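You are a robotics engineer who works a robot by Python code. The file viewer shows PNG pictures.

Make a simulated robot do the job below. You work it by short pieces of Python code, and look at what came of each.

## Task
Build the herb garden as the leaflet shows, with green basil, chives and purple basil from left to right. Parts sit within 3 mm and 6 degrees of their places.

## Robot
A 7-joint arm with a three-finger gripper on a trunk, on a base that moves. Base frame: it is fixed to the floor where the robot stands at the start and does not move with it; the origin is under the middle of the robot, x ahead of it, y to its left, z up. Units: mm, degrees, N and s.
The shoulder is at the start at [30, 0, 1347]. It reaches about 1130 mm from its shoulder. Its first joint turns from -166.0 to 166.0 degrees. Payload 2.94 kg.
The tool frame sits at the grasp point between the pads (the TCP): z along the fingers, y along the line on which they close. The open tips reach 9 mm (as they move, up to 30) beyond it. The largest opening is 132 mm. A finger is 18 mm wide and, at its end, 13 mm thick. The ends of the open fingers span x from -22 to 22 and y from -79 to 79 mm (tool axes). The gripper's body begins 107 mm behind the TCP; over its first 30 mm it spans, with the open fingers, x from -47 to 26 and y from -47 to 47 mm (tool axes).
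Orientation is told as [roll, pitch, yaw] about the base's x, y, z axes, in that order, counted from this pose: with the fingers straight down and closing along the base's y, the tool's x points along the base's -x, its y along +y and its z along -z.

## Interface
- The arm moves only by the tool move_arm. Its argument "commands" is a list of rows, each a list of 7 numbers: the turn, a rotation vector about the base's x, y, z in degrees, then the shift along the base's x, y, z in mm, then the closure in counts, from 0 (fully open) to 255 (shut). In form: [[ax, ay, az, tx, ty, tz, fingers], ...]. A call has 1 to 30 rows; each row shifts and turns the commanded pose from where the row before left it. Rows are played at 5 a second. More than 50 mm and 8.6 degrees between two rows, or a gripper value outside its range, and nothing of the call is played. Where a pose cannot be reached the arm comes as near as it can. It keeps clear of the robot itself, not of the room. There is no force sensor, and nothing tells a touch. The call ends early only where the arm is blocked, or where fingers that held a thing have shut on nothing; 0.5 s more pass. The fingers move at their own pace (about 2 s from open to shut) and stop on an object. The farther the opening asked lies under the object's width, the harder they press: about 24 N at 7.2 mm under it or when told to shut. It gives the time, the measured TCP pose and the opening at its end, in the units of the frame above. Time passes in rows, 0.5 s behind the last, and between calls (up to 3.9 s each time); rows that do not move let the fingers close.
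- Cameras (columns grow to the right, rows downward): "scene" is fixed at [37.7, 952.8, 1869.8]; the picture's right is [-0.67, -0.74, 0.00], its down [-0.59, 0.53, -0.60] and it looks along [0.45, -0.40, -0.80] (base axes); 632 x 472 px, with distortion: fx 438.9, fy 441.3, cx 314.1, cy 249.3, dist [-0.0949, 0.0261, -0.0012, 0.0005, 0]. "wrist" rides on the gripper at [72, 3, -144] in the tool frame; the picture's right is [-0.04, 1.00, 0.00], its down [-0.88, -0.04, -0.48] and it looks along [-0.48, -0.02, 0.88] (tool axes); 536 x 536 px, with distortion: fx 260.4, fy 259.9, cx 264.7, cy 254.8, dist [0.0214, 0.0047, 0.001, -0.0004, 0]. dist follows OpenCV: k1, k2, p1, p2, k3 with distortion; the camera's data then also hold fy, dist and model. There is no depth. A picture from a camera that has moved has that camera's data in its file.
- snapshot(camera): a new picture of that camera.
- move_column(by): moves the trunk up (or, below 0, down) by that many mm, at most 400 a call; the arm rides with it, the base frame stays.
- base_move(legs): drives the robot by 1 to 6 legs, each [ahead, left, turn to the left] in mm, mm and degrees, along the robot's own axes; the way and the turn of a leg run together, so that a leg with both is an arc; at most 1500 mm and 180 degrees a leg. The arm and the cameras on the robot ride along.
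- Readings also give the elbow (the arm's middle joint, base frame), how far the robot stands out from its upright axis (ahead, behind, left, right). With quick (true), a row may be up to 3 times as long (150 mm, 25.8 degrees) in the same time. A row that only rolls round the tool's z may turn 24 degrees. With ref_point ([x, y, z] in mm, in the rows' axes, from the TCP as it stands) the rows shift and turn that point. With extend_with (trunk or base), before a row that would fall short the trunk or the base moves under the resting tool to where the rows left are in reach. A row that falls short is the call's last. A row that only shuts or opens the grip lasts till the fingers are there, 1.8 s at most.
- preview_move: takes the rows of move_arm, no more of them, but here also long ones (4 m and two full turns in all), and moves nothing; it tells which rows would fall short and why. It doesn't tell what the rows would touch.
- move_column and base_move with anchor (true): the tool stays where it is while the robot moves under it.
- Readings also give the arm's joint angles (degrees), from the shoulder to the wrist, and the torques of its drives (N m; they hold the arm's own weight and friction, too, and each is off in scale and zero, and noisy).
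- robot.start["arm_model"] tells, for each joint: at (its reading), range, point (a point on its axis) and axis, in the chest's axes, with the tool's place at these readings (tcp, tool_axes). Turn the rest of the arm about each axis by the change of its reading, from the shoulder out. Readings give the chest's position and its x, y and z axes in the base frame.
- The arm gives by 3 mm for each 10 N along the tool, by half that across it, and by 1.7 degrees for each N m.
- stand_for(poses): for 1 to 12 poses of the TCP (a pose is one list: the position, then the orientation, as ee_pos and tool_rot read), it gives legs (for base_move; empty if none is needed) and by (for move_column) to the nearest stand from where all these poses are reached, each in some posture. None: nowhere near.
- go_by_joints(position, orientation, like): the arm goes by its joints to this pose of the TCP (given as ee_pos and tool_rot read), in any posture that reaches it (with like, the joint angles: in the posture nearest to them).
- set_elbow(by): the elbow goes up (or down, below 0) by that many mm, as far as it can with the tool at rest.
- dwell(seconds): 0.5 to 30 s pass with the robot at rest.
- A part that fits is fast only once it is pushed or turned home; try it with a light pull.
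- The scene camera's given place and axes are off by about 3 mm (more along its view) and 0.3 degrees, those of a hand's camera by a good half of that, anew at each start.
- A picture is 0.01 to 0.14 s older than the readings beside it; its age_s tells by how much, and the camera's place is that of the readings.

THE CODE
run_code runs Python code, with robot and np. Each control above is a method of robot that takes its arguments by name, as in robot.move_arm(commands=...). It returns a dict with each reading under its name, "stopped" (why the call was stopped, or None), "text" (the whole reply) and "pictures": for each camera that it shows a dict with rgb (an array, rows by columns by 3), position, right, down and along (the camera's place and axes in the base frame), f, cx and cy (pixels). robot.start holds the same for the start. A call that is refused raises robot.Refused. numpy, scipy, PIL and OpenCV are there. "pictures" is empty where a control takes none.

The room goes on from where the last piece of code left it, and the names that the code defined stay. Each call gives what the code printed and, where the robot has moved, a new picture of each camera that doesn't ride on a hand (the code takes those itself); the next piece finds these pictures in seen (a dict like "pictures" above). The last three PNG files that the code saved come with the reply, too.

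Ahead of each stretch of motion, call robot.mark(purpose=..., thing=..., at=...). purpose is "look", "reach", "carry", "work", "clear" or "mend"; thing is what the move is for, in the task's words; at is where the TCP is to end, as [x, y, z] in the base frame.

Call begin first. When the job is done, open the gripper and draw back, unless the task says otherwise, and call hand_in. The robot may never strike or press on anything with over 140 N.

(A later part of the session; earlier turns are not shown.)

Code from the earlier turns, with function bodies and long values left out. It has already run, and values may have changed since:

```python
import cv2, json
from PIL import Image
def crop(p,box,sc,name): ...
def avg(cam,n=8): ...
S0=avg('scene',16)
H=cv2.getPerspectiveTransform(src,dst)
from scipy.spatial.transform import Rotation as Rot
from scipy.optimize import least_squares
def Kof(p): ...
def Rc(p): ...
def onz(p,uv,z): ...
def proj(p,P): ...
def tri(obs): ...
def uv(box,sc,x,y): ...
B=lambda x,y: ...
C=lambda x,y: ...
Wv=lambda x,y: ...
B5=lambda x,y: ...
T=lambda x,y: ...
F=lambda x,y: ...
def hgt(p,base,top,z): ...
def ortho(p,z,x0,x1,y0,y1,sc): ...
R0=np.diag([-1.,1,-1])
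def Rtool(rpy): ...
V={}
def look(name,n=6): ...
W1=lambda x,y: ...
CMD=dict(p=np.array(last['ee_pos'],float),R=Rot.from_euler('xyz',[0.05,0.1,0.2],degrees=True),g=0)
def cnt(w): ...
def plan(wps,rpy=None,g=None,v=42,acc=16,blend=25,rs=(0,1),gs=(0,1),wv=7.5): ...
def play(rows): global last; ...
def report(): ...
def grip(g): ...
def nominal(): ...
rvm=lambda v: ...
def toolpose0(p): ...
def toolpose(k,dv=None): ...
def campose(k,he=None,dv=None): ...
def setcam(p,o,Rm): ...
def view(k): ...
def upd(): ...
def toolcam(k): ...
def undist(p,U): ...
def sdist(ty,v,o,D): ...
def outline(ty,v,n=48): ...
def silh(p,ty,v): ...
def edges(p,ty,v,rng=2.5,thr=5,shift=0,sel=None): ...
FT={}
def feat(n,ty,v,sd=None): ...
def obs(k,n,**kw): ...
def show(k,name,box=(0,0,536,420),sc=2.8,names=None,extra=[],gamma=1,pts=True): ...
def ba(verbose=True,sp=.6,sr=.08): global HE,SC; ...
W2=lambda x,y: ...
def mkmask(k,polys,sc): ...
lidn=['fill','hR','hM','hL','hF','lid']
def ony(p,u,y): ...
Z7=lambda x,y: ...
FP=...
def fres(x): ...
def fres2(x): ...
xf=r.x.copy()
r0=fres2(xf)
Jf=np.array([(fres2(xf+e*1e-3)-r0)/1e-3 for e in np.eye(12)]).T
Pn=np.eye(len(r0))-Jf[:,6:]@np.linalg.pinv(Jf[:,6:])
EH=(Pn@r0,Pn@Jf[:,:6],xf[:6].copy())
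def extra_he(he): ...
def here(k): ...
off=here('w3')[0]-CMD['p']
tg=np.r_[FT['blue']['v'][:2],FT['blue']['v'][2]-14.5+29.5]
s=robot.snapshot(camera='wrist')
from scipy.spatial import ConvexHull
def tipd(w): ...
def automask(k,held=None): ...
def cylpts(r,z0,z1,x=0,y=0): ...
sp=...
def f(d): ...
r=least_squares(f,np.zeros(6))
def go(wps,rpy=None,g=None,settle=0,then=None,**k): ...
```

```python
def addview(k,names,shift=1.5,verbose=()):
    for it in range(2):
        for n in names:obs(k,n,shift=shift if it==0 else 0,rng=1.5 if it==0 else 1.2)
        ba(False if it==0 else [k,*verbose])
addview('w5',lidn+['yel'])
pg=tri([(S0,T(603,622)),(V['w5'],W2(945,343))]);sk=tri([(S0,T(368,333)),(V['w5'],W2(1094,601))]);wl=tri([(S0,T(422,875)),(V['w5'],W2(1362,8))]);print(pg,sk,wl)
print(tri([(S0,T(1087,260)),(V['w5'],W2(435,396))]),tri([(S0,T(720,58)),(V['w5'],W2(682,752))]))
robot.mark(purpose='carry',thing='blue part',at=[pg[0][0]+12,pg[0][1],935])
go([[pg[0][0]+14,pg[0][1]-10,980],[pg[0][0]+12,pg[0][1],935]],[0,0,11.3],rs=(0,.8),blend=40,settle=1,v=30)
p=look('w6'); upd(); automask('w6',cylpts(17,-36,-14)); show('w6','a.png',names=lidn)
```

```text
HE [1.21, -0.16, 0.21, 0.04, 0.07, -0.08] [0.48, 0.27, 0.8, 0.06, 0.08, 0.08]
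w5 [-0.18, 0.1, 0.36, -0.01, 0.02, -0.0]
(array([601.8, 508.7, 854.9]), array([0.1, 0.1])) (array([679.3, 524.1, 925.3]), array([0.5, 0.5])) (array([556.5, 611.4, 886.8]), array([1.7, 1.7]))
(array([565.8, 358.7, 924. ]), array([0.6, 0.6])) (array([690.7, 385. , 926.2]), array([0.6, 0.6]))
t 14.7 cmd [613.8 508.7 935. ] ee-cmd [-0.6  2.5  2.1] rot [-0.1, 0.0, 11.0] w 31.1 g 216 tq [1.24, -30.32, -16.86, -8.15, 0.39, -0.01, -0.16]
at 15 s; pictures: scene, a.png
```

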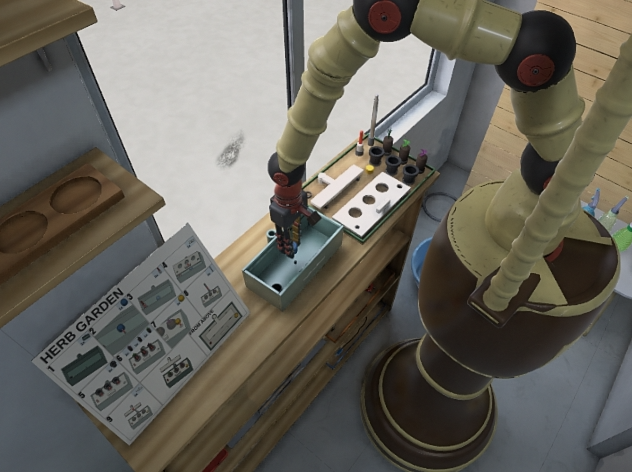

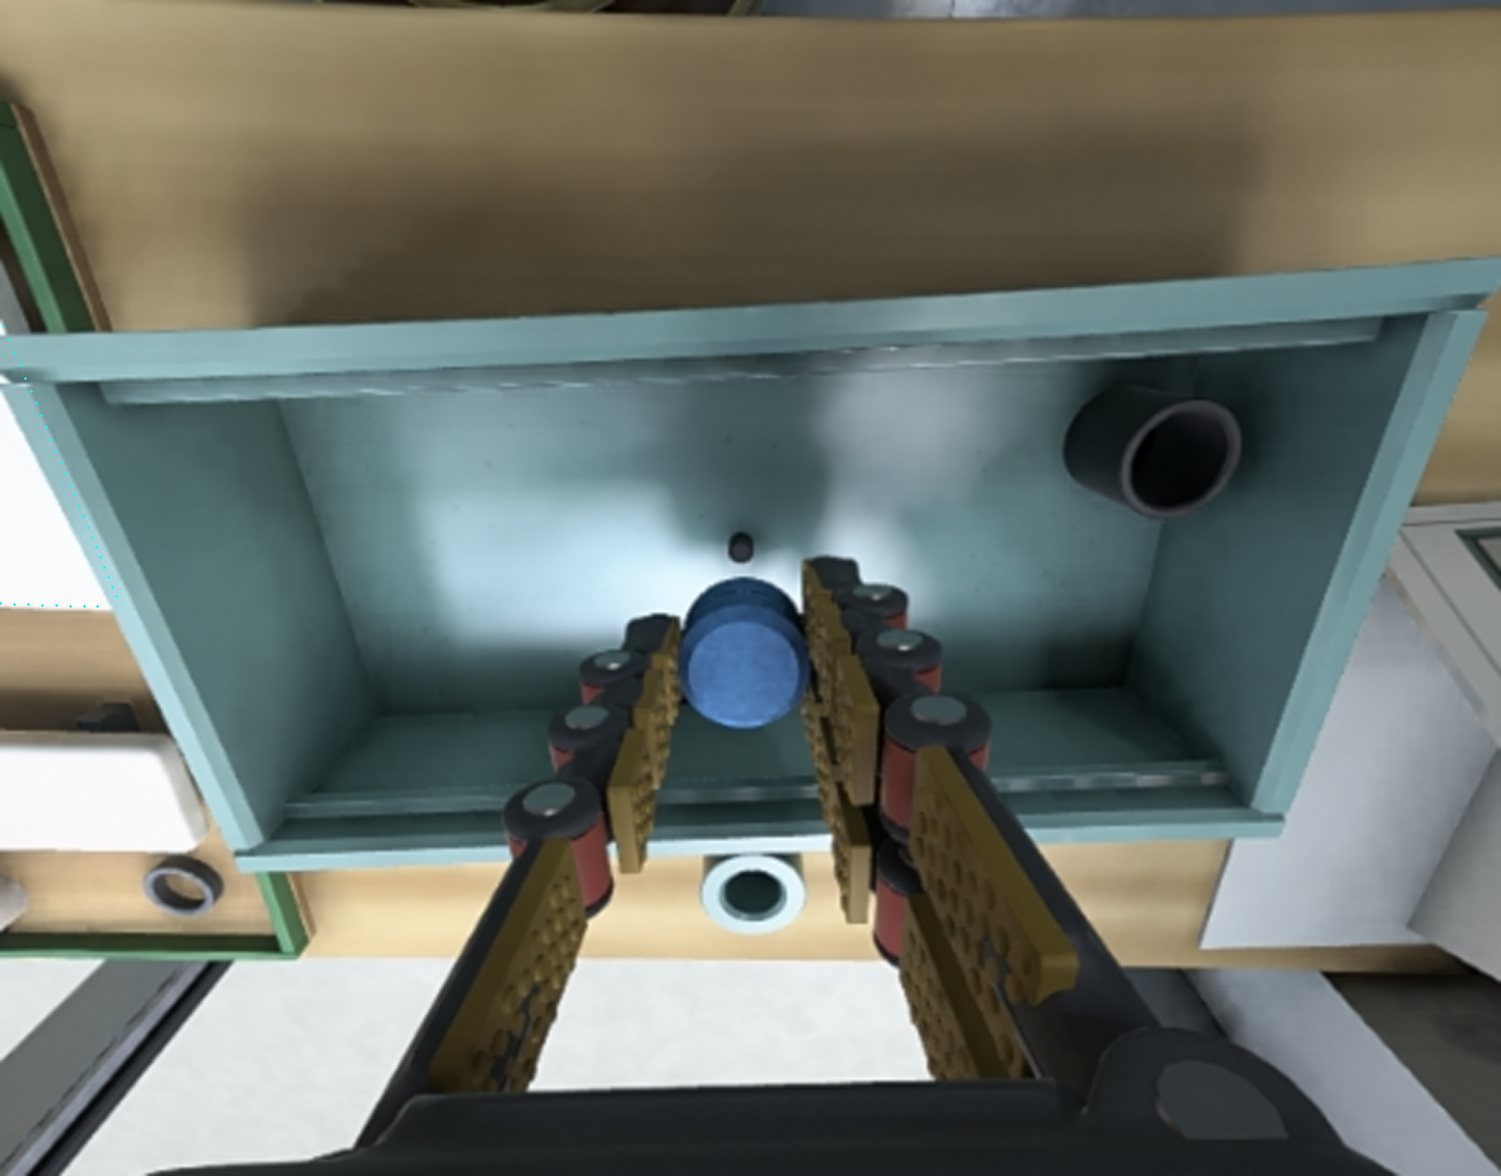

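```python
s=robot.snapshot(camera='wrist');print(s['pictures']['wrist']['position'],V['w6']['given']['position'])
t2=lambda a,b:tri([(V['w5'],W2(*a)),(V['w6'],W2(*b))])
print('floor BL',t2((1374,287),(1128,688)),'floor FR?',t2((548,395),(278,400)),'peg',t2((946,343),(741,551)),'sock',t2((1094,601),(753,894)),'ledge end',t2((507,412),(110,403)))
wl=tri([(S0,T(422,875)),(V['w6'],W2(1181,458))]);print(wl)
feat('peg','cyl',[601.8,508.7,858,9,4],[50,50,50,3,2])
feat('sock','cyl',[679.3,524.1,925,0,14]);feat('sockin','hole',[679.3,524.1,925,0,9.2])
feat('tank','box',[601,508.8,925,0,65,140,11.3])
feat('well','cyl',[*wl[0],0,16]);feat('wellin','hole',[*wl[0],0,13])
tn=['peg','sock','sockin','tank']
for it in range(3):
    for k in('w5','w6','S'):
        for n in tn+(['well','wellin'] if k!='S' else []):
            if (k,n)==('S','peg'):continue
            obs(k,n,shift=1.5 if it==0 else 0,rng=2 if it==0 else 1.2,thr=3)
    ba(False if it<2 else ['w5','w6','S','well','wellin']+tn)
show('w6','a.png',names=tn+['well','wellin'],gamma=.7);show('w5','b.png',(300,0,536,250),6,names=tn+['well','wellin'],gamma=.7)
def inhand(k,ty,v,free=(0,1),sel=None,rng=2,name=None,box=(200,170,330,320),sc=9,gamma=.7,thr=3,shift=0):
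    c=toolcam(k);c.pop('mask',None);v=np.array(v,float);fr=list(free)
    for it in range(3):
        U,gn=edges(c,ty,v,rng=rng if it==0 else 1.2,sel=sel,thr=thr,shift=shift if it==0 else 0);D=undist(c,U)@Rc(c).T
        def f(x):
            w=v.copy();w[fr]=x;return sdist(ty,w,c['position'],D)/gn
        r=least_squares(f,v[fr],loss='cauchy',f_scale=.3);v[fr]=r.x
    print('inhand',v.round(2).tolist(),len(U),np.median(np.abs(r.fun)).round(2))
    if name:show(c,name,box,sc,names=[],extra=[(silh(c,ty,v)[0],(0,255,255)),(U,(255,0,0))],gamma=gamma)
    return v
ih=inhand('w6','cyl',[0,0,-15,19.8,15.95],name='c.png');inhand('w5','cyl',[0,0,-15,19.8,15.95]);inhand('w6','cyl',[0,0,-15,19.8,15.95],free=(0,1,2))
```

```text
[ 541.8  500.6 1081.1] [ 541.8  500.6 1081.1]
floor BL (array([629.5, 643.9, 858.1]), array([1.2, 1.2])) floor FR? (array([577.9, 373.1, 858.4]), array([3.2, 3.2])) peg (array([601.8, 508.2, 860.4]), array([0.7, 0.7])) sock (array([678.1, 523.5, 927.1]), array([0.3, 0.3])) ledge end (array([576. , 373.7, 916.1]), array([0.5, 0.5]))
(array([554.3, 611.8, 889.2]), array([0.7, 0.7]))
HE [1.22, -0.06, 0.2, 0.04, 0.08, -0.03] [0.43, 0.24, 0.77, 0.05, 0.07, 0.07]
S [0.6, -2.56, -2.34, 0.15, 0.19, -0.46]
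w5 [0.35, 0.08, 0.47, 0.02, 0.02, -0.02]
w6 [-0.7, -0.06, -0.04, -0.03, 0.0, 0.02]
peg [602.12, 508.49, 858.56, 8.13, 3.91] se [0.6 0.5 1.3] {'w5': 0.09, 'w6': 0.09}
sock [680.79, 524.14, 924.21, 0.0, 14.53] se [0.7 0.5 1. ] {'w5': 0.12, 'w6': 0.21, 'S': 0.14}
sockin [680.81, 524.16, 924.49, 0.0, 9.4] se [0.7 0.5 1. ] {'w5': 0.12, 'w6': 0.11, 'S': 0.29}
tank [602.26, 508.61, 924.26, 0.0, 64.73, 139.77, 11.2] se [0.6 0.5 0.9] {'w5': 0.1, 'w6': 0.15, 'S': 0.08}
well [554.17, 616.49, 885.1, 0.0, 16.4] se [0.6 0.9 1.4] {'w5': 0.17, 'w6': 0.34}
wellin [553.94, 616.35, 883.25, 0.0, 12.96] se [0.6 0.9 1.5] {'w5': 0.25, 'w6': 0.28}
inhand [-0.04, 0.14, -15.0, 19.8, 15.95] 57 0.2
inhand [-0.25, 0.13, -15.0, 19.8, 15.95] 55 0.2
inhand [-0.52, 0.16, -13.89, 19.8, 15.95] 57 0.13
at 15 s; pictures: a.png, b.png, c.png
```

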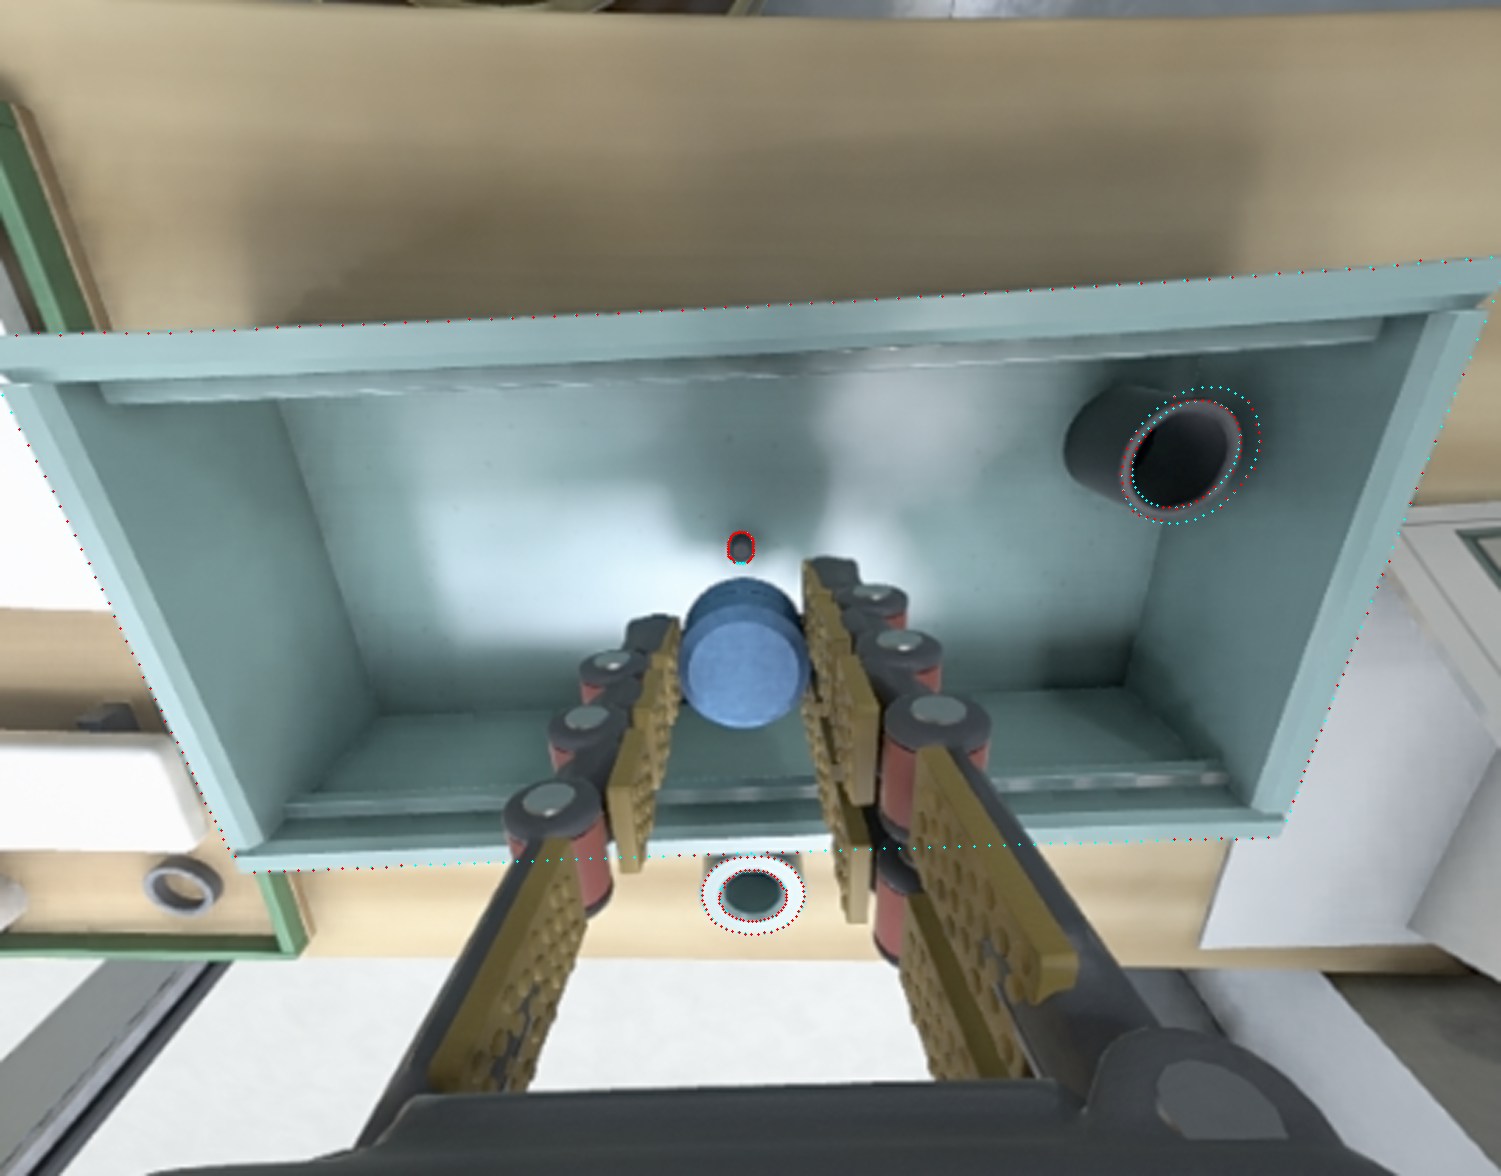

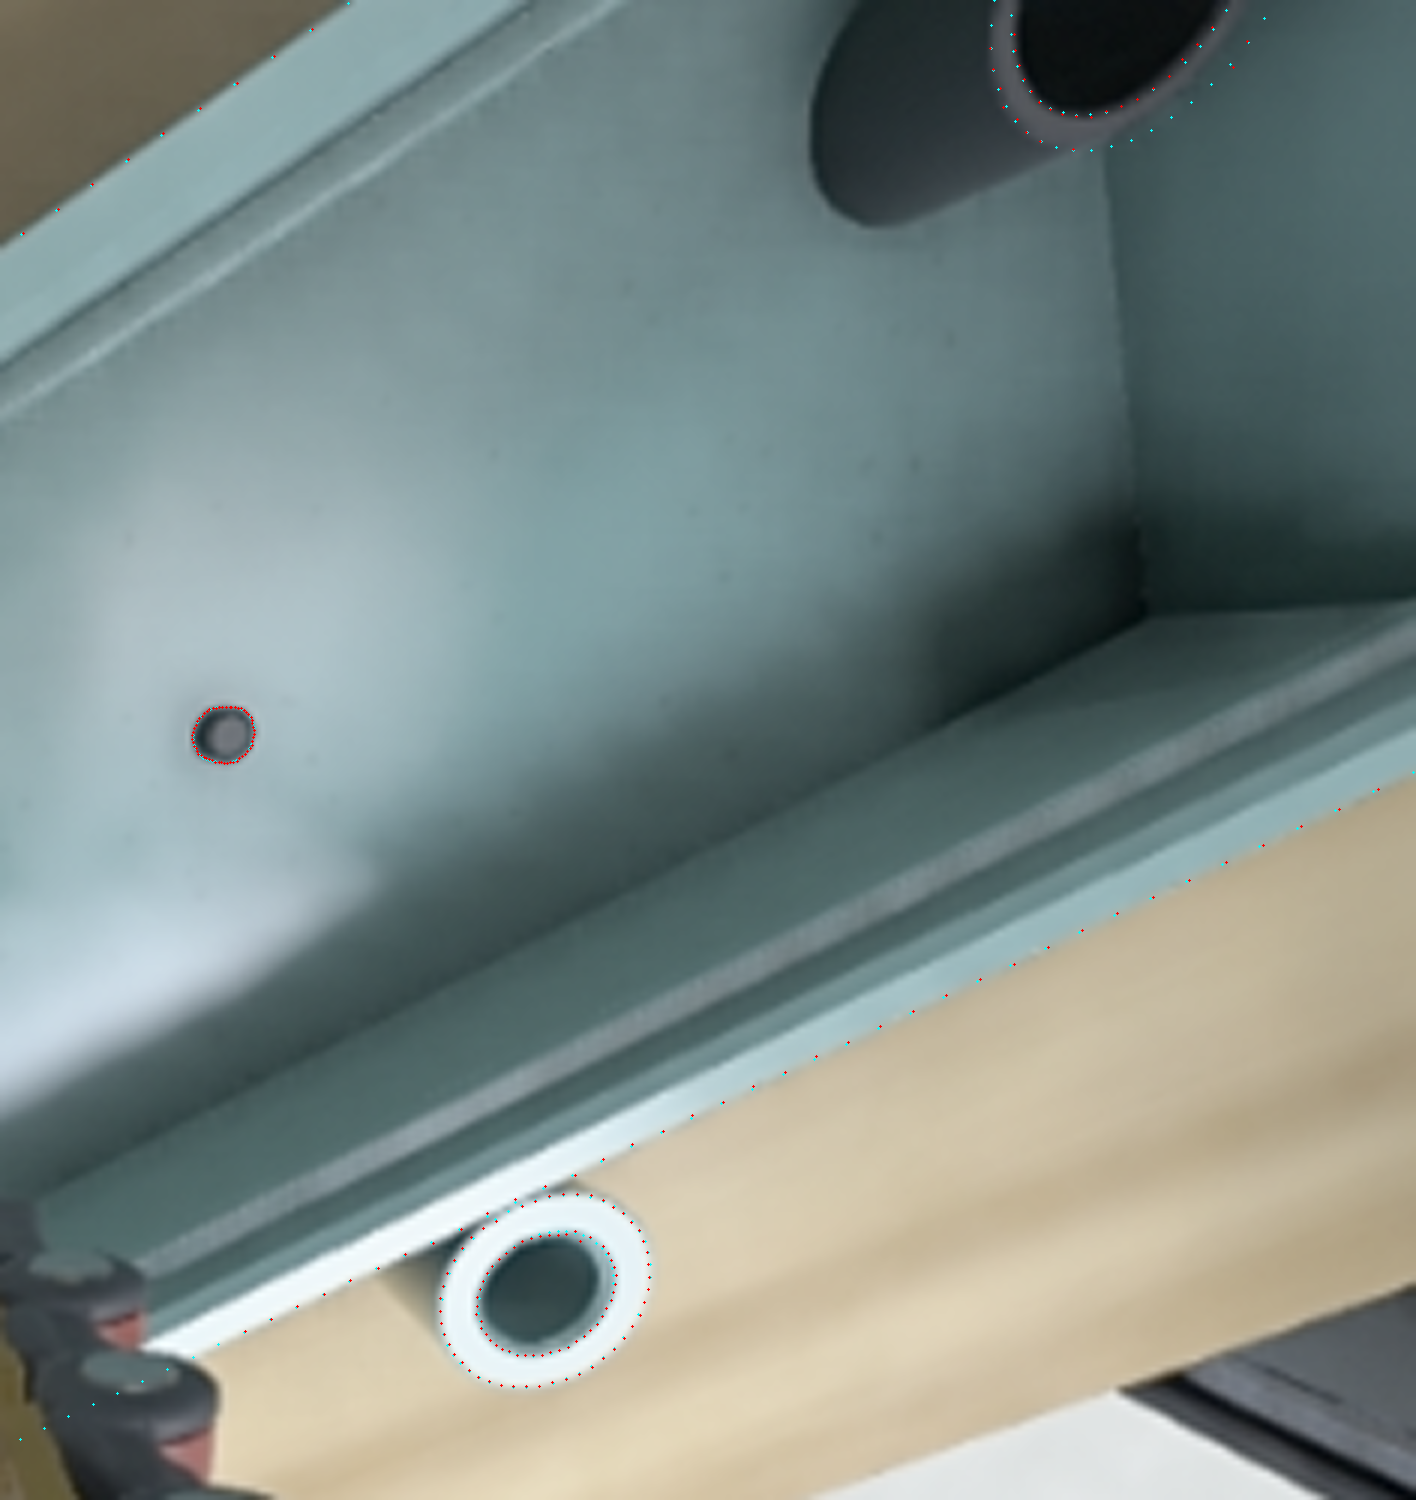

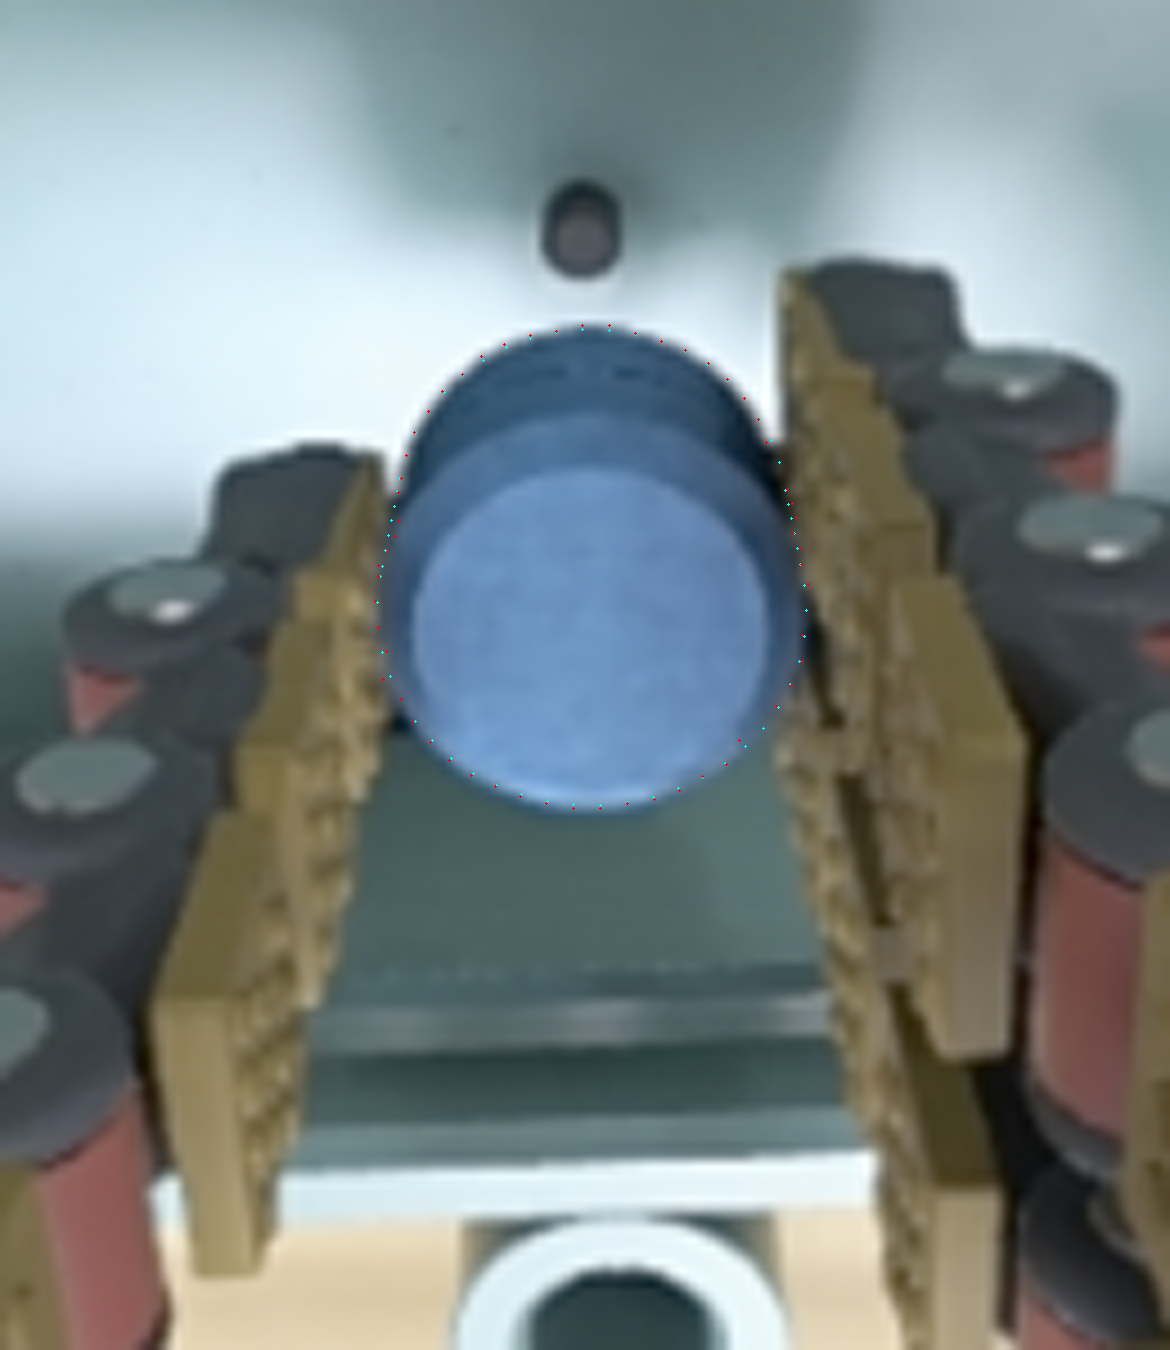

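```python
feat('well','cyl',[554.9,613.3,887,0,14.7]);feat('wellin','hole',[554.9,613.3,887,0,12.3])
for it in range(2):
    for k in('w5','w6'):
        for n in('well','wellin'):obs(k,n,rng=1.2,thr=2)
    ba(False if it<1 else ['w5','w6','well','wellin']+tn)
off=here('w6')[0]-CMD['p'];print(off,here('w6'))
pg=(FT['peg']['v'][:2]+FT['tank']['v'][:2])/2
tg=np.r_[pg,901]
robot.mark(purpose='carry',thing='blue part',at=[*pg,885])
go([tg-off+[0,0,15],tg-off],v=12,acc=6,settle=2)
p=look('w7'); upd(); automask('w7',cylpts(17,-36,-14));tk=['sock','sockin','tank','well','wellin'];addview('w7',tk,verbose=['tank','peg']);print(here('w7'),tg)
show('w7','a.png',names=tk)
```

```text
HE [1.2, -0.06, 0.19, 0.04, 0.08, -0.03] [0.43, 0.24, 0.77, 0.05, 0.07, 0.07]
w5 [0.37, 0.08, 0.5, 0.02, 0.03, -0.02]
w6 [-0.71, -0.06, -0.06, -0.03, -0.01, 0.03]
peg [602.11, 508.49, 858.64, 8.15, 3.91] se [0.6 0.5 1.3] {'w5': 0.09, 'w6': 0.09}
sock [680.84, 524.17, 924.13, 0.0, 14.53] se [0.7 0.5 1. ] {'w5': 0.11, 'w6': 0.2, 'S': 0.14}
sockin [680.87, 524.2, 924.39, 0.0, 9.41] se [0.7 0.5 1. ] {'w5': 0.11, 'w6': 0.1, 'S': 0.28}
tank [602.28, 508.61, 924.2, 0.0, 64.76, 139.79, 11.21] se [0.6 0.5 0.9] {'w5': 0.11, 'w6': 0.14, 'S': 0.08}
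well [555.12, 614.09, 885.75, 0.0, 14.24] se [0.6 0.9 1.4] {'w5': 0.22, 'w6': 0.12}
wellin [555.06, 613.0, 887.74, -0.0, 11.98] se [0.6 0.8 1.3] {'w5': 0.06, 'w6': 0.08}
[-1.4  2.4  2. ] (array([612.4, 511.1, 937. ]), array([-0.2, -0. , 11.1]))
t 16.4 cmd [603.6 506.2 899. ] ee-cmd [-0.5  1.8  1.2] rot [-0.1, 0.0, 11.0] w 31.1 g 216 tq [2.12, -30.54, -16.28, -7.02, 0.32, 0.01, -0.12]
HE [1.14, 0.05, 0.29, 0.07, 0.08, -0.02] [0.41, 0.22, 0.77, 0.05, 0.06, 0.06]
w7 [-0.31, 0.29, -0.17, -0.06, -0.06, 0.03]
peg [602.31, 508.35, 858.45, 8.17, 3.91] se [0.5 0.4 1.2] {'w5': 0.08, 'w6': 0.09}
tank [602.44, 508.46, 924.33, 0.0, 64.71, 139.69, 11.21] se [0.5 0.4 0.9] {'w5': 0.11, 'w6': 0.16, 'S': 0.09, 'w7': 0.15}
(array([602.8, 507.7, 900.7]), array([-0.1, -0. , 11.1])) [602.2 508.5 901. ]
at 16 s; pictures: scene, a.png
```

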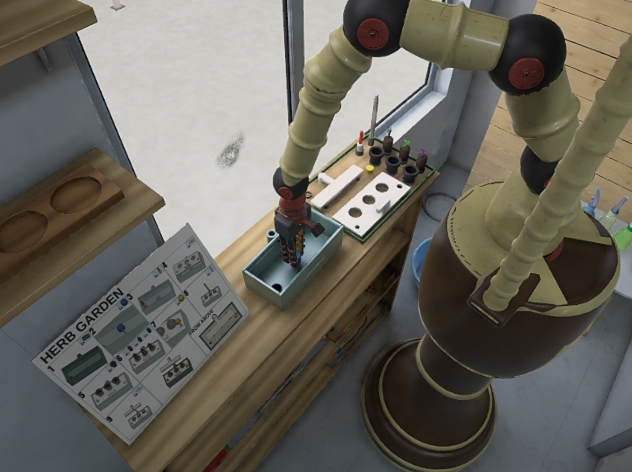

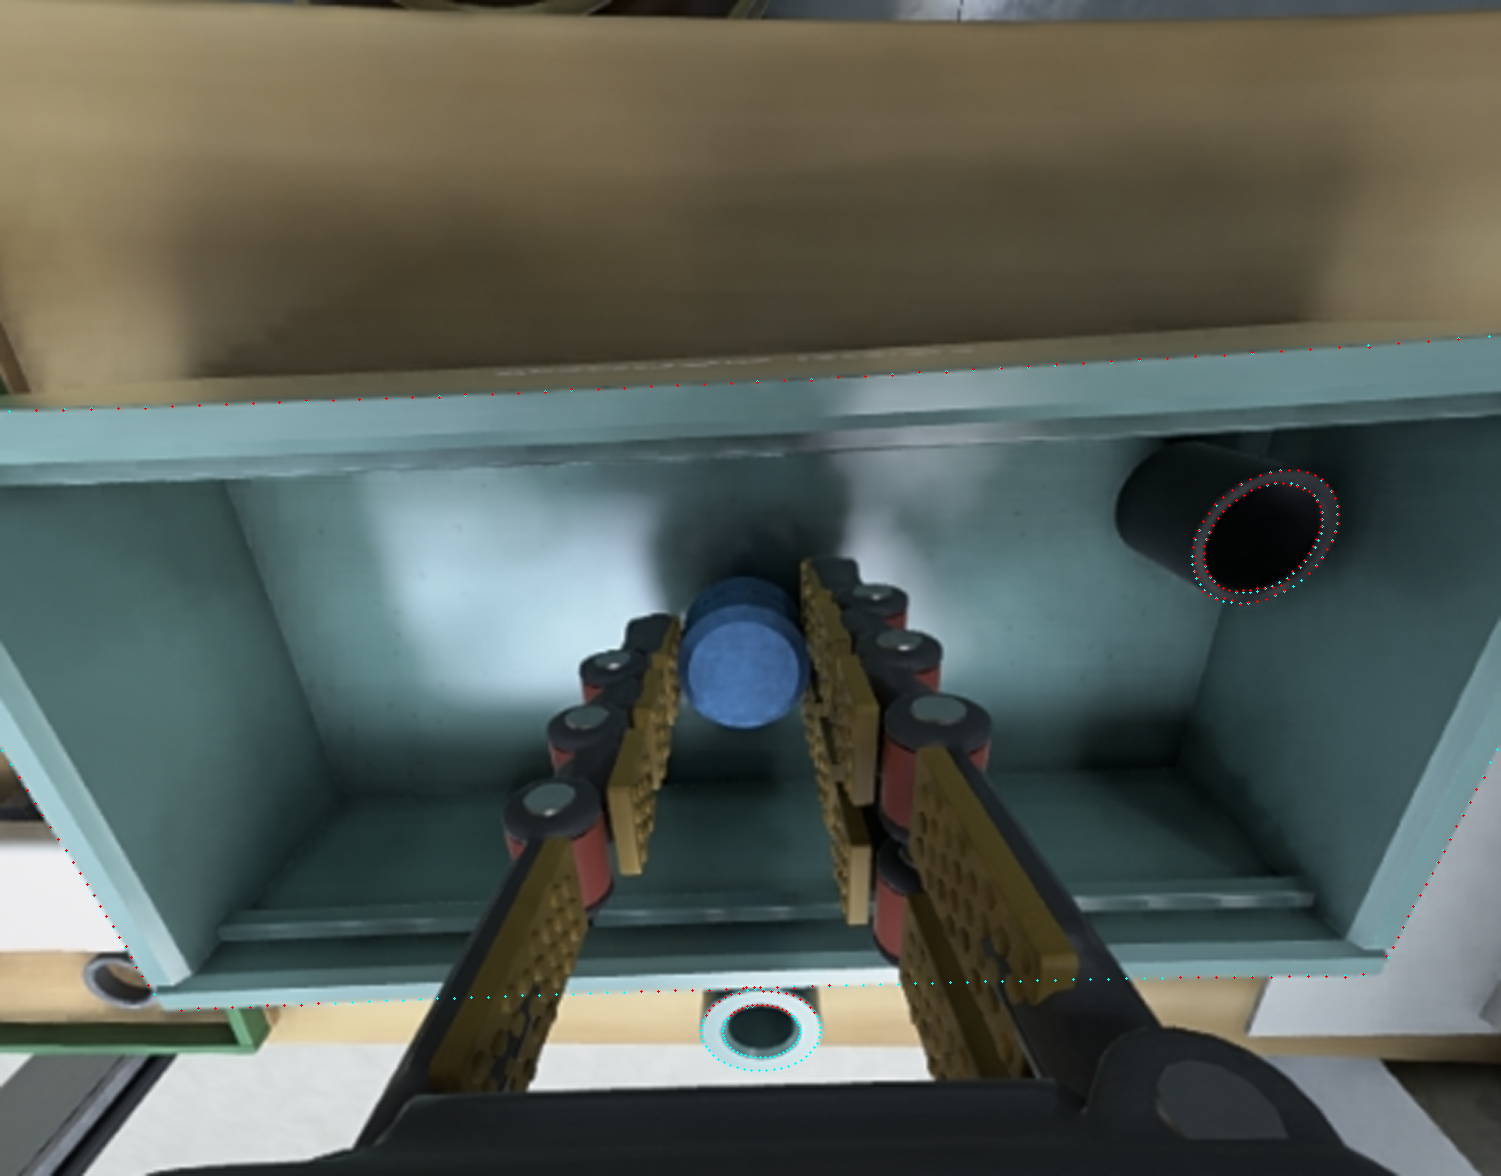

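```python
off=here('w7')[0]-CMD['p']
pg=(FT['peg']['v'][:2]+FT['tank']['v'][:2])/2
robot.mark(purpose='work',thing='blue part',at=[*pg,885])
go([np.r_[pg,896]-off,np.r_[pg,881]-off],v=4,acc=4,blend=2,settle=2)
p=look('w8'); upd(); automask('w8',cylpts(17,-36,-14));addview('w8',tk,verbose=['tank','peg']);print(here('w8'))
show('w8','a.png',names=tk);inhand('w8','cyl',[0,0,-15,19.8,15.95],free=(0,1,2),name='b.png');inhand('w7','cyl',[0,0,-15,19.8,15.95],free=(1,2));inhand('w8','cyl',[0,0,-15,19.8,15.95],free=(1,2))
```

```text
t 18.1 cmd [603.2 506.8 879.2] ee-cmd [-0.1  2.2  5. ] rot [-0.2, 0.1, 11.0] w 31.1 g 216 tq [1.75, -26.76, -13.57, -7.25, 0.35, -1.16, -0.13]
HE [1.29, -0.08, 0.29, 0.03, 0.04, -0.03] [0.41, 0.22, 0.76, 0.04, 0.06, 0.06]
w8 [-0.2, 0.02, 0.06, 0.13, -0.05, 0.02]
peg [602.41, 508.37, 858.38, 8.17, 3.92] se [0.5 0.4 1.2] {'w5': 0.08, 'w6': 0.09}
tank [602.48, 508.46, 924.42, -0.0, 64.7, 139.67, 11.19] se [0.5 0.3 0.9] {'w5': 0.09, 'w6': 0.16, 'S': 0.08, 'w7': 0.16, 'w8': 0.11}
(array([602.9, 509. , 884.2]), array([-0.1,  0. , 11.1]))
inhand [-0.77, 0.21, -13.57, 19.8, 15.95] 50 0.2
inhand [0.0, 0.14, -14.91, 19.8, 15.95] 56 0.31
inhand [0.0, 0.15, -14.97, 19.8, 15.95] 49 0.3
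at 18 s; pictures: scene, a.png, b.png
```

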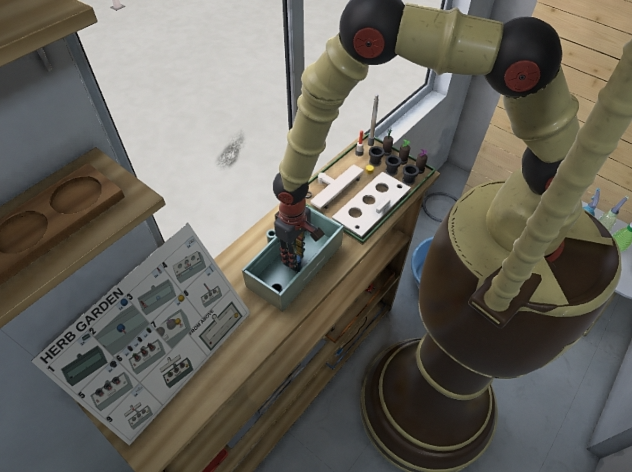

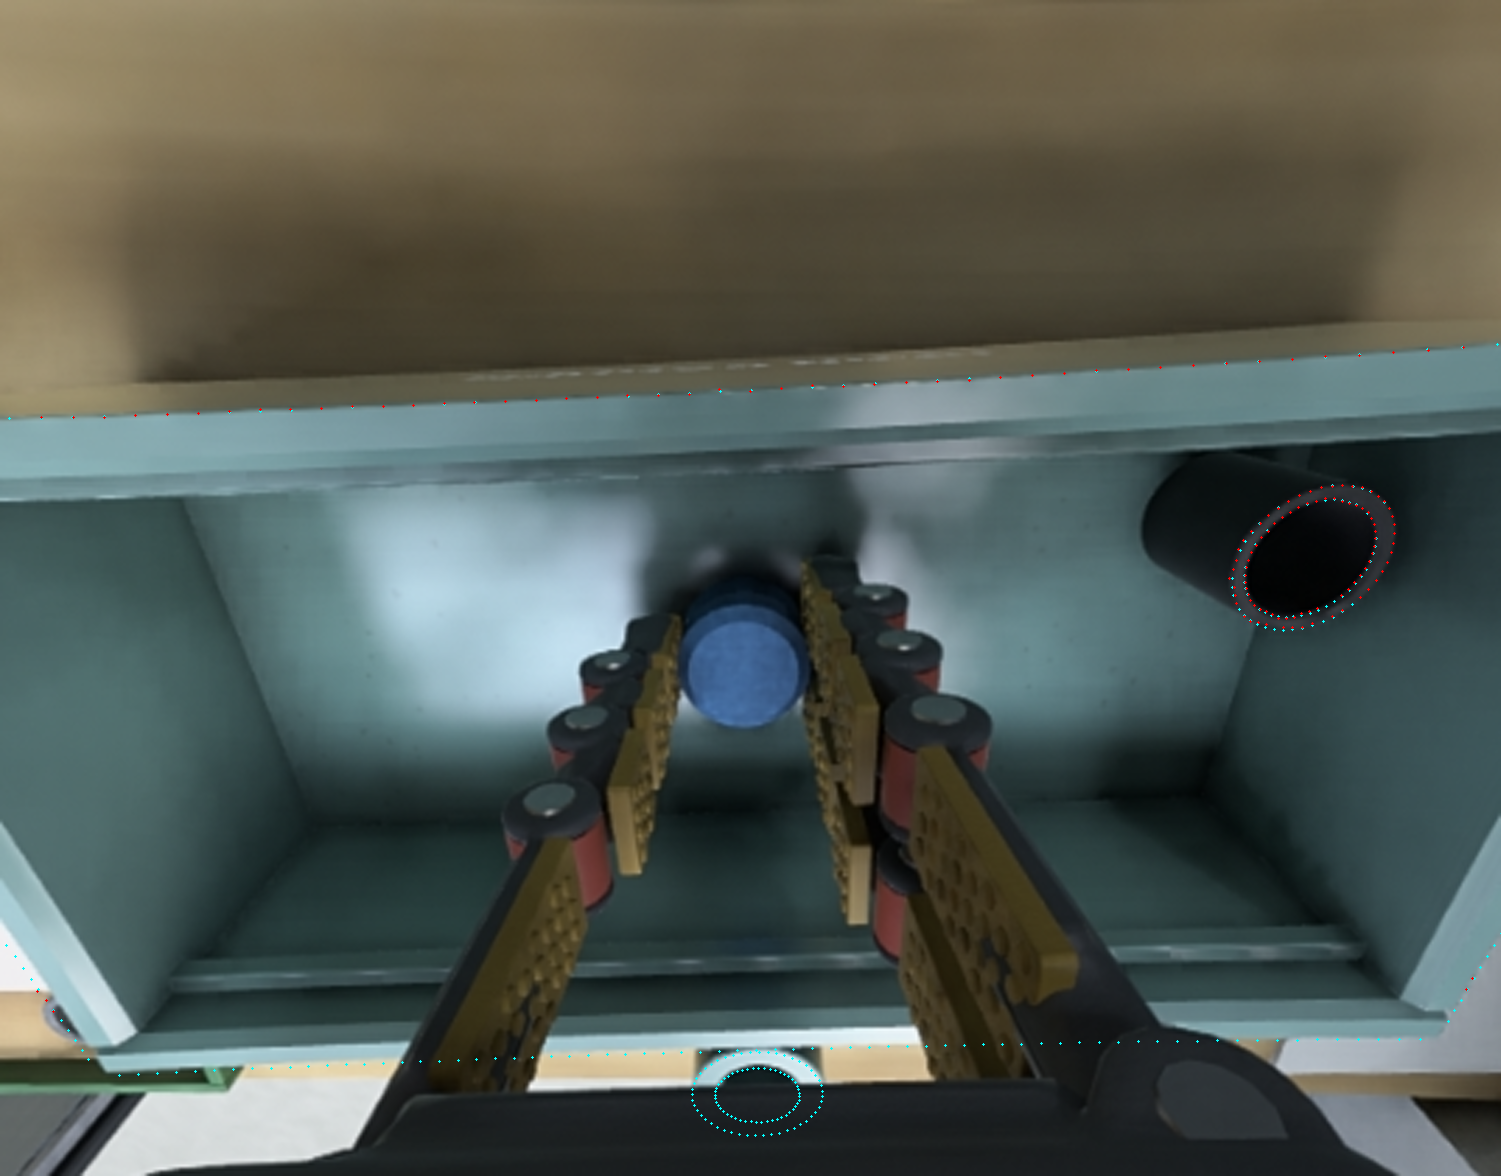

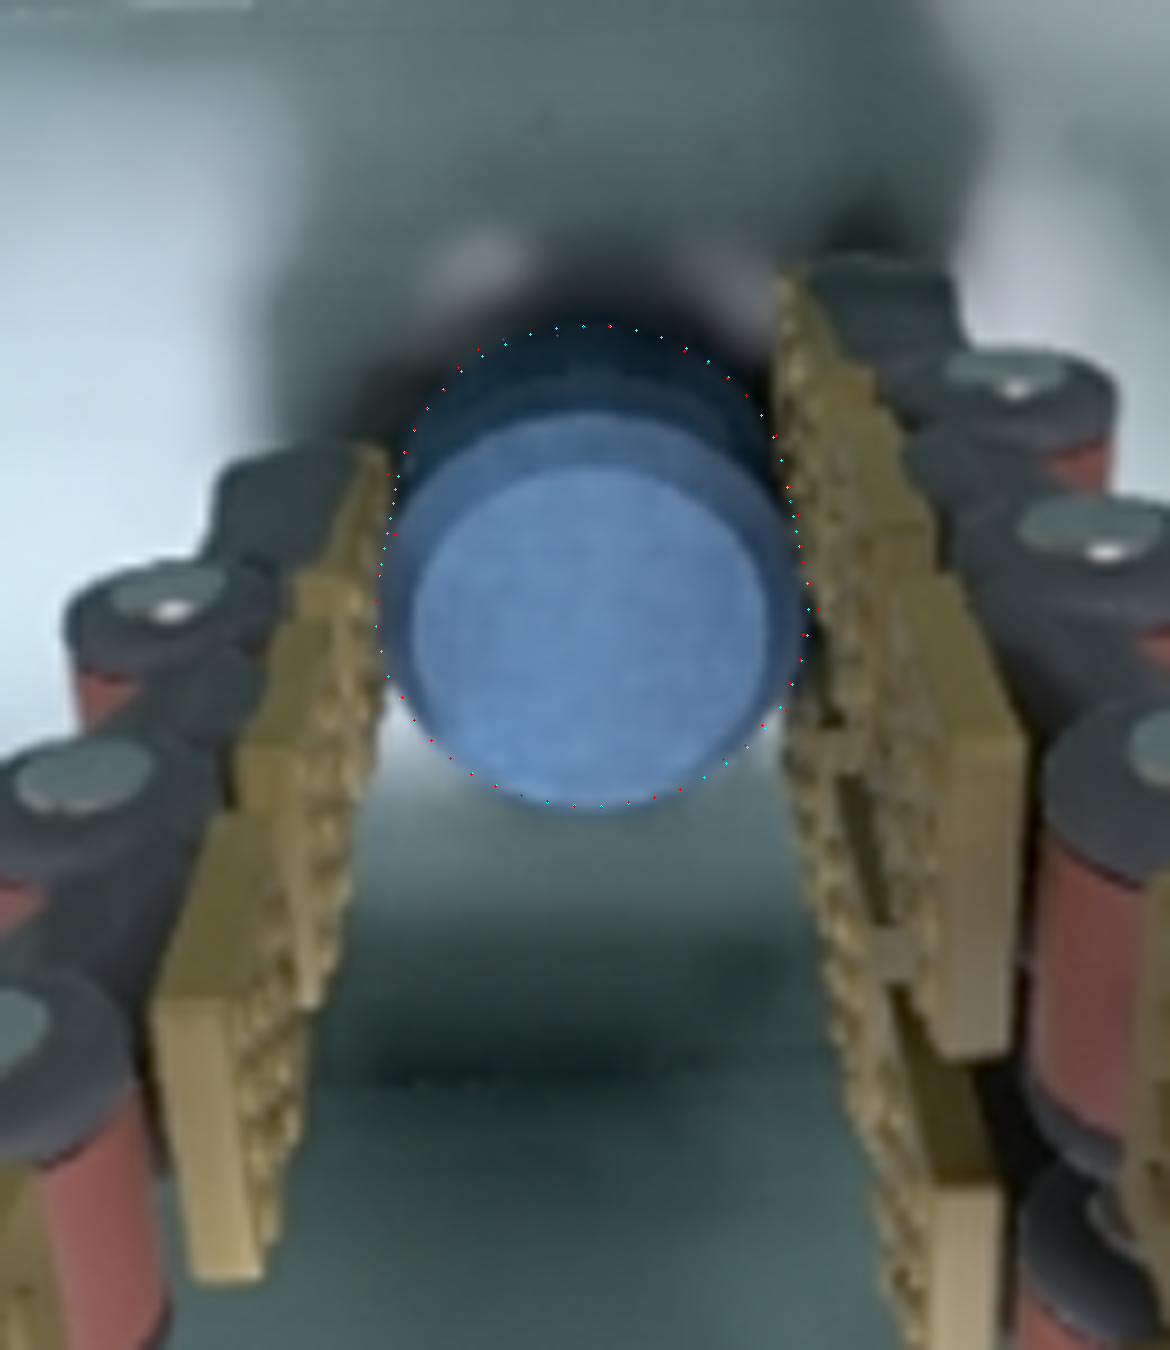

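```python
robot.mark(purpose='work',thing='blue part',at=[*pg,884])
def loc(k,names,held=None,v=()):
    look(k);upd();automask(k,held);addview(k,names,verbose=v);h=here(k);print(k,'true',h[0].round(2).tolist(),h[1].round(2).tolist(),'off',h[0]-CMD['p']);return h[0]-CMD['p']
go([CMD['p']+[-.3,-.3,-3]],v=3,settle=1)
loc('w9',tk,cylpts(17,-36,-14))
go([np.r_[CMD['p'][:2],884.2-1.7+2.0]],v=4,acc=4,settle=2)
loc('w10',tk,cylpts(17,-36,-14))
inhand('w10','cyl',[0,0,-15,19.8,15.95],free=(1,2))
show('w10','a.png',names=tk)
```

```text
t 18.8 cmd [602.9 506.5 876.2] ee-cmd [0.2 2.5 8. ] rot [-0.2, 0.1, 11.0] w 31.1 g 216 tq [2.53, -22.02, -12.05, -7.48, 0.33, -1.22, -0.17]
HE [1.41, -0.18, 0.3, -0.0, -0.0, -0.03] [0.4, 0.21, 0.76, 0.04, 0.06, 0.06]
w9 [-0.14, 0.07, -0.0, 0.15, -0.06, 0.01]
w9 true [602.94, 509.01, 884.1] [-0.11, -0.0, 11.07] off [0.1 2.5 7.9]
t 20.4 cmd [602.9 506.5 884.5] ee-cmd [0.1 2.4 3.2] rot [-0.1, -0.1, 11.0] w 31.1 g 216 tq [2.29, -28.64, -15.24, -5.76, 0.46, 0.22, -0.21]
HE [1.41, -0.16, 0.31, 0.0, -0.0, -0.03] [0.4, 0.21, 0.76, 0.04, 0.06, 0.06]
w10 [-0.36, 0.11, -0.22, -0.03, 0.02, 0.03]
w10 true [602.56, 508.26, 887.35] [-0.16, -0.07, 11.05] off [-0.3  1.7  2.8]
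inhand [0.0, 0.12, -15.07, 19.8, 15.95] 53 0.29
at 20 s; pictures: scene, a.png
```

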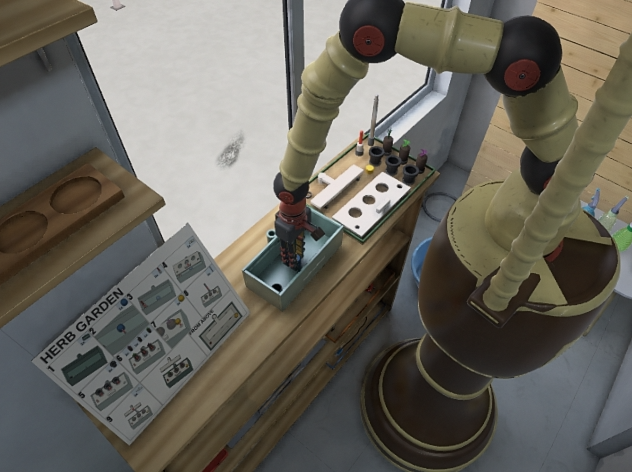

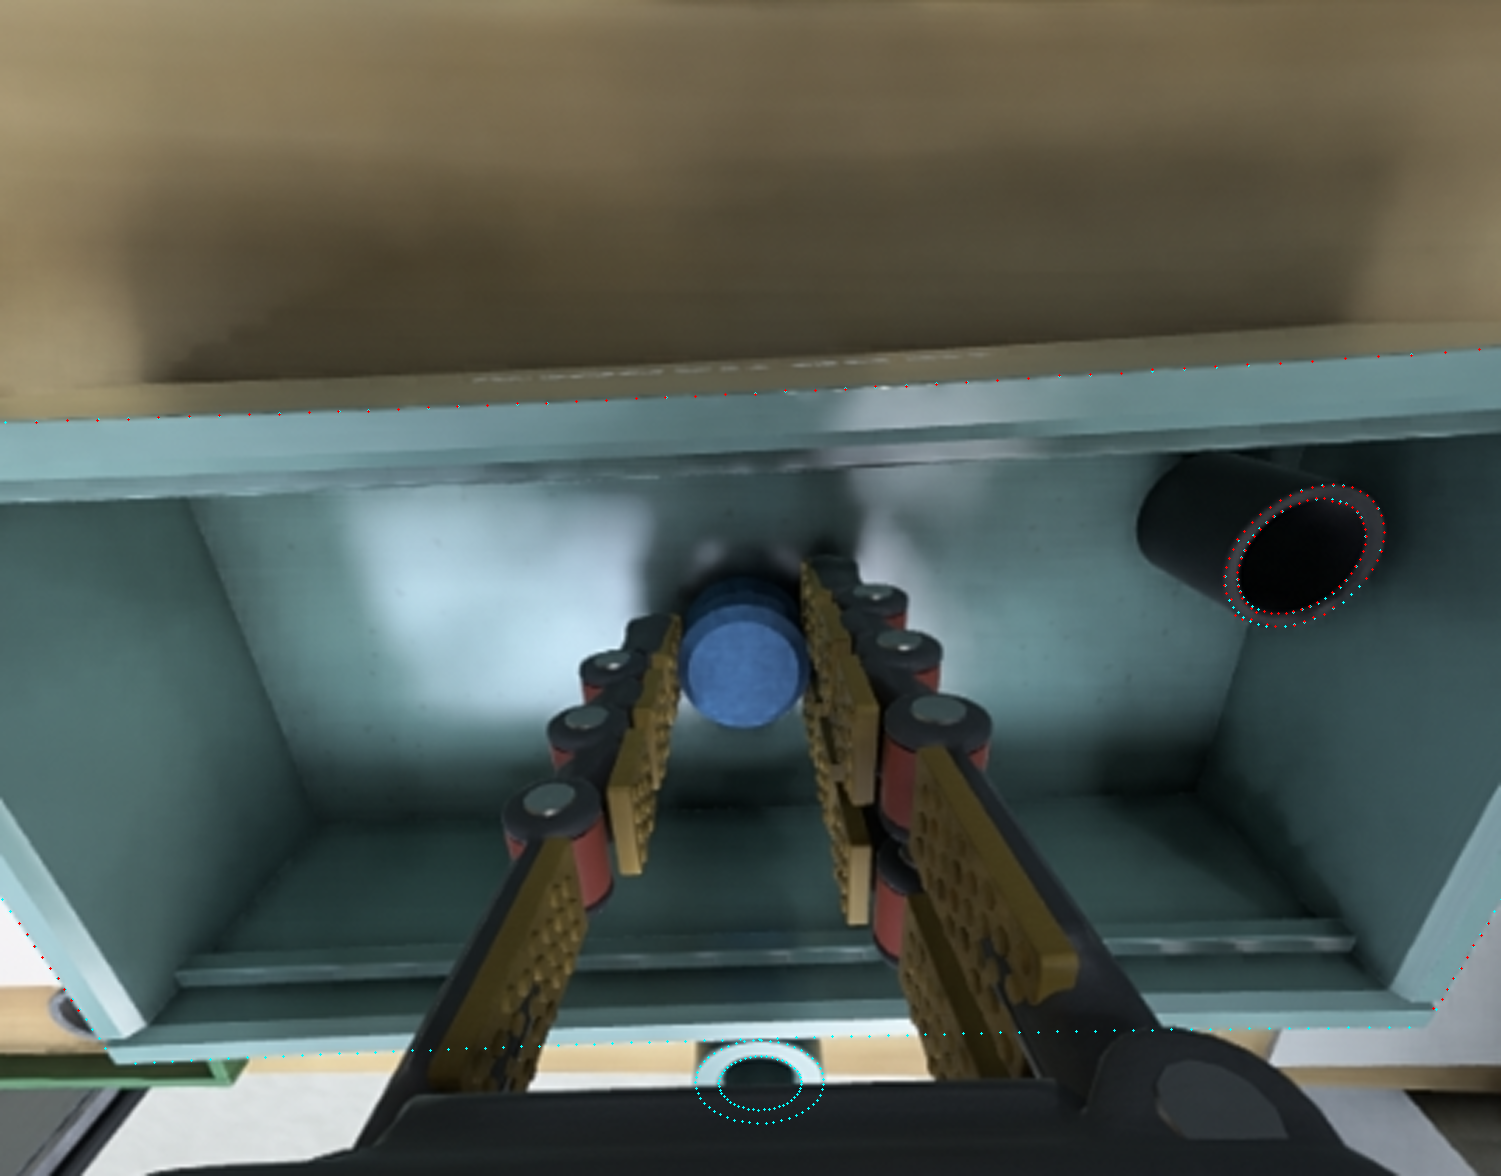

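```python
feat('wellb','cyl',[*FT['wellin']['v'][:3],38,14.3],[50,50,50,10,5])
tv=FT['tank']['v']
feat('floor','boxhole',[tv[0],tv[1],849.5,0,57,132,tv[6]])
for it in range(2):
    for k in('w5','w6','w7','w10'):
        obs(k,'wellb',rng=2,thr=2)
        obs(k,'floor',rng=3 if it==0 else 1.5,thr=1,sel=lambda U,P:(P[:,0]>560))
    ba(False if it<1 else ['wellb','floor','peg','blue','tank'])
show('w7','a.png',names=['wellb','floor'],gamma=.7);show('w5','b.png',names=['wellb','floor'],gamma=.7)
Lc=cv2.warpPerspective(S0['rgbf'],np.array([[3,0,-1350],[0,3,-380],[0,0,1.]])@H,(1400,1150),flags=cv2.INTER_LANCZOS4)
Image.fromarray(np.clip(Lc*1.9,0,255).astype(np.uint8)).save('c.png')
```

```text
HE [1.43, -0.17, 0.31, 0.01, -0.01, -0.03] [0.39, 0.21, 0.76, 0.04, 0.05, 0.06]
blue [790.95, 81.24, 866.01, 19.73, 15.94] se [0.4 0.4 1. ] {'w1': 0.1, 'w2': 0.11, 'w3': 0.09, 'S': 0.11}
floor [601.85, 508.19, 850.01, -0.0, 57.65, 131.89, 11.21] se [0.5 0.3 0.9] {'w5': 0.12, 'w6': 0.15, 'w7': 0.17, 'w10': 0.15}
peg [602.47, 508.31, 858.53, 8.17, 3.91] se [0.5 0.3 1.2] {'w5': 0.08, 'w6': 0.09}
tank [602.52, 508.37, 924.61, -0.0, 64.65, 139.56, 11.19] se [0.5 0.3 0.9] {'w5': 0.09, 'w6': 0.16, 'S': 0.08, 'w7': 0.15, 'w8': 0.11, 'w9': 0.12, 'w10': 0.14}
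wellb [555.39, 612.61, 888.08, 37.71, 14.22] se [0.5 0.5 1. ] {'w5': 0.12, 'w6': 0.14, 'w7': 0.1, 'w10': 0.18}
at 20 s; pictures: a.png, b.png, c.png
```

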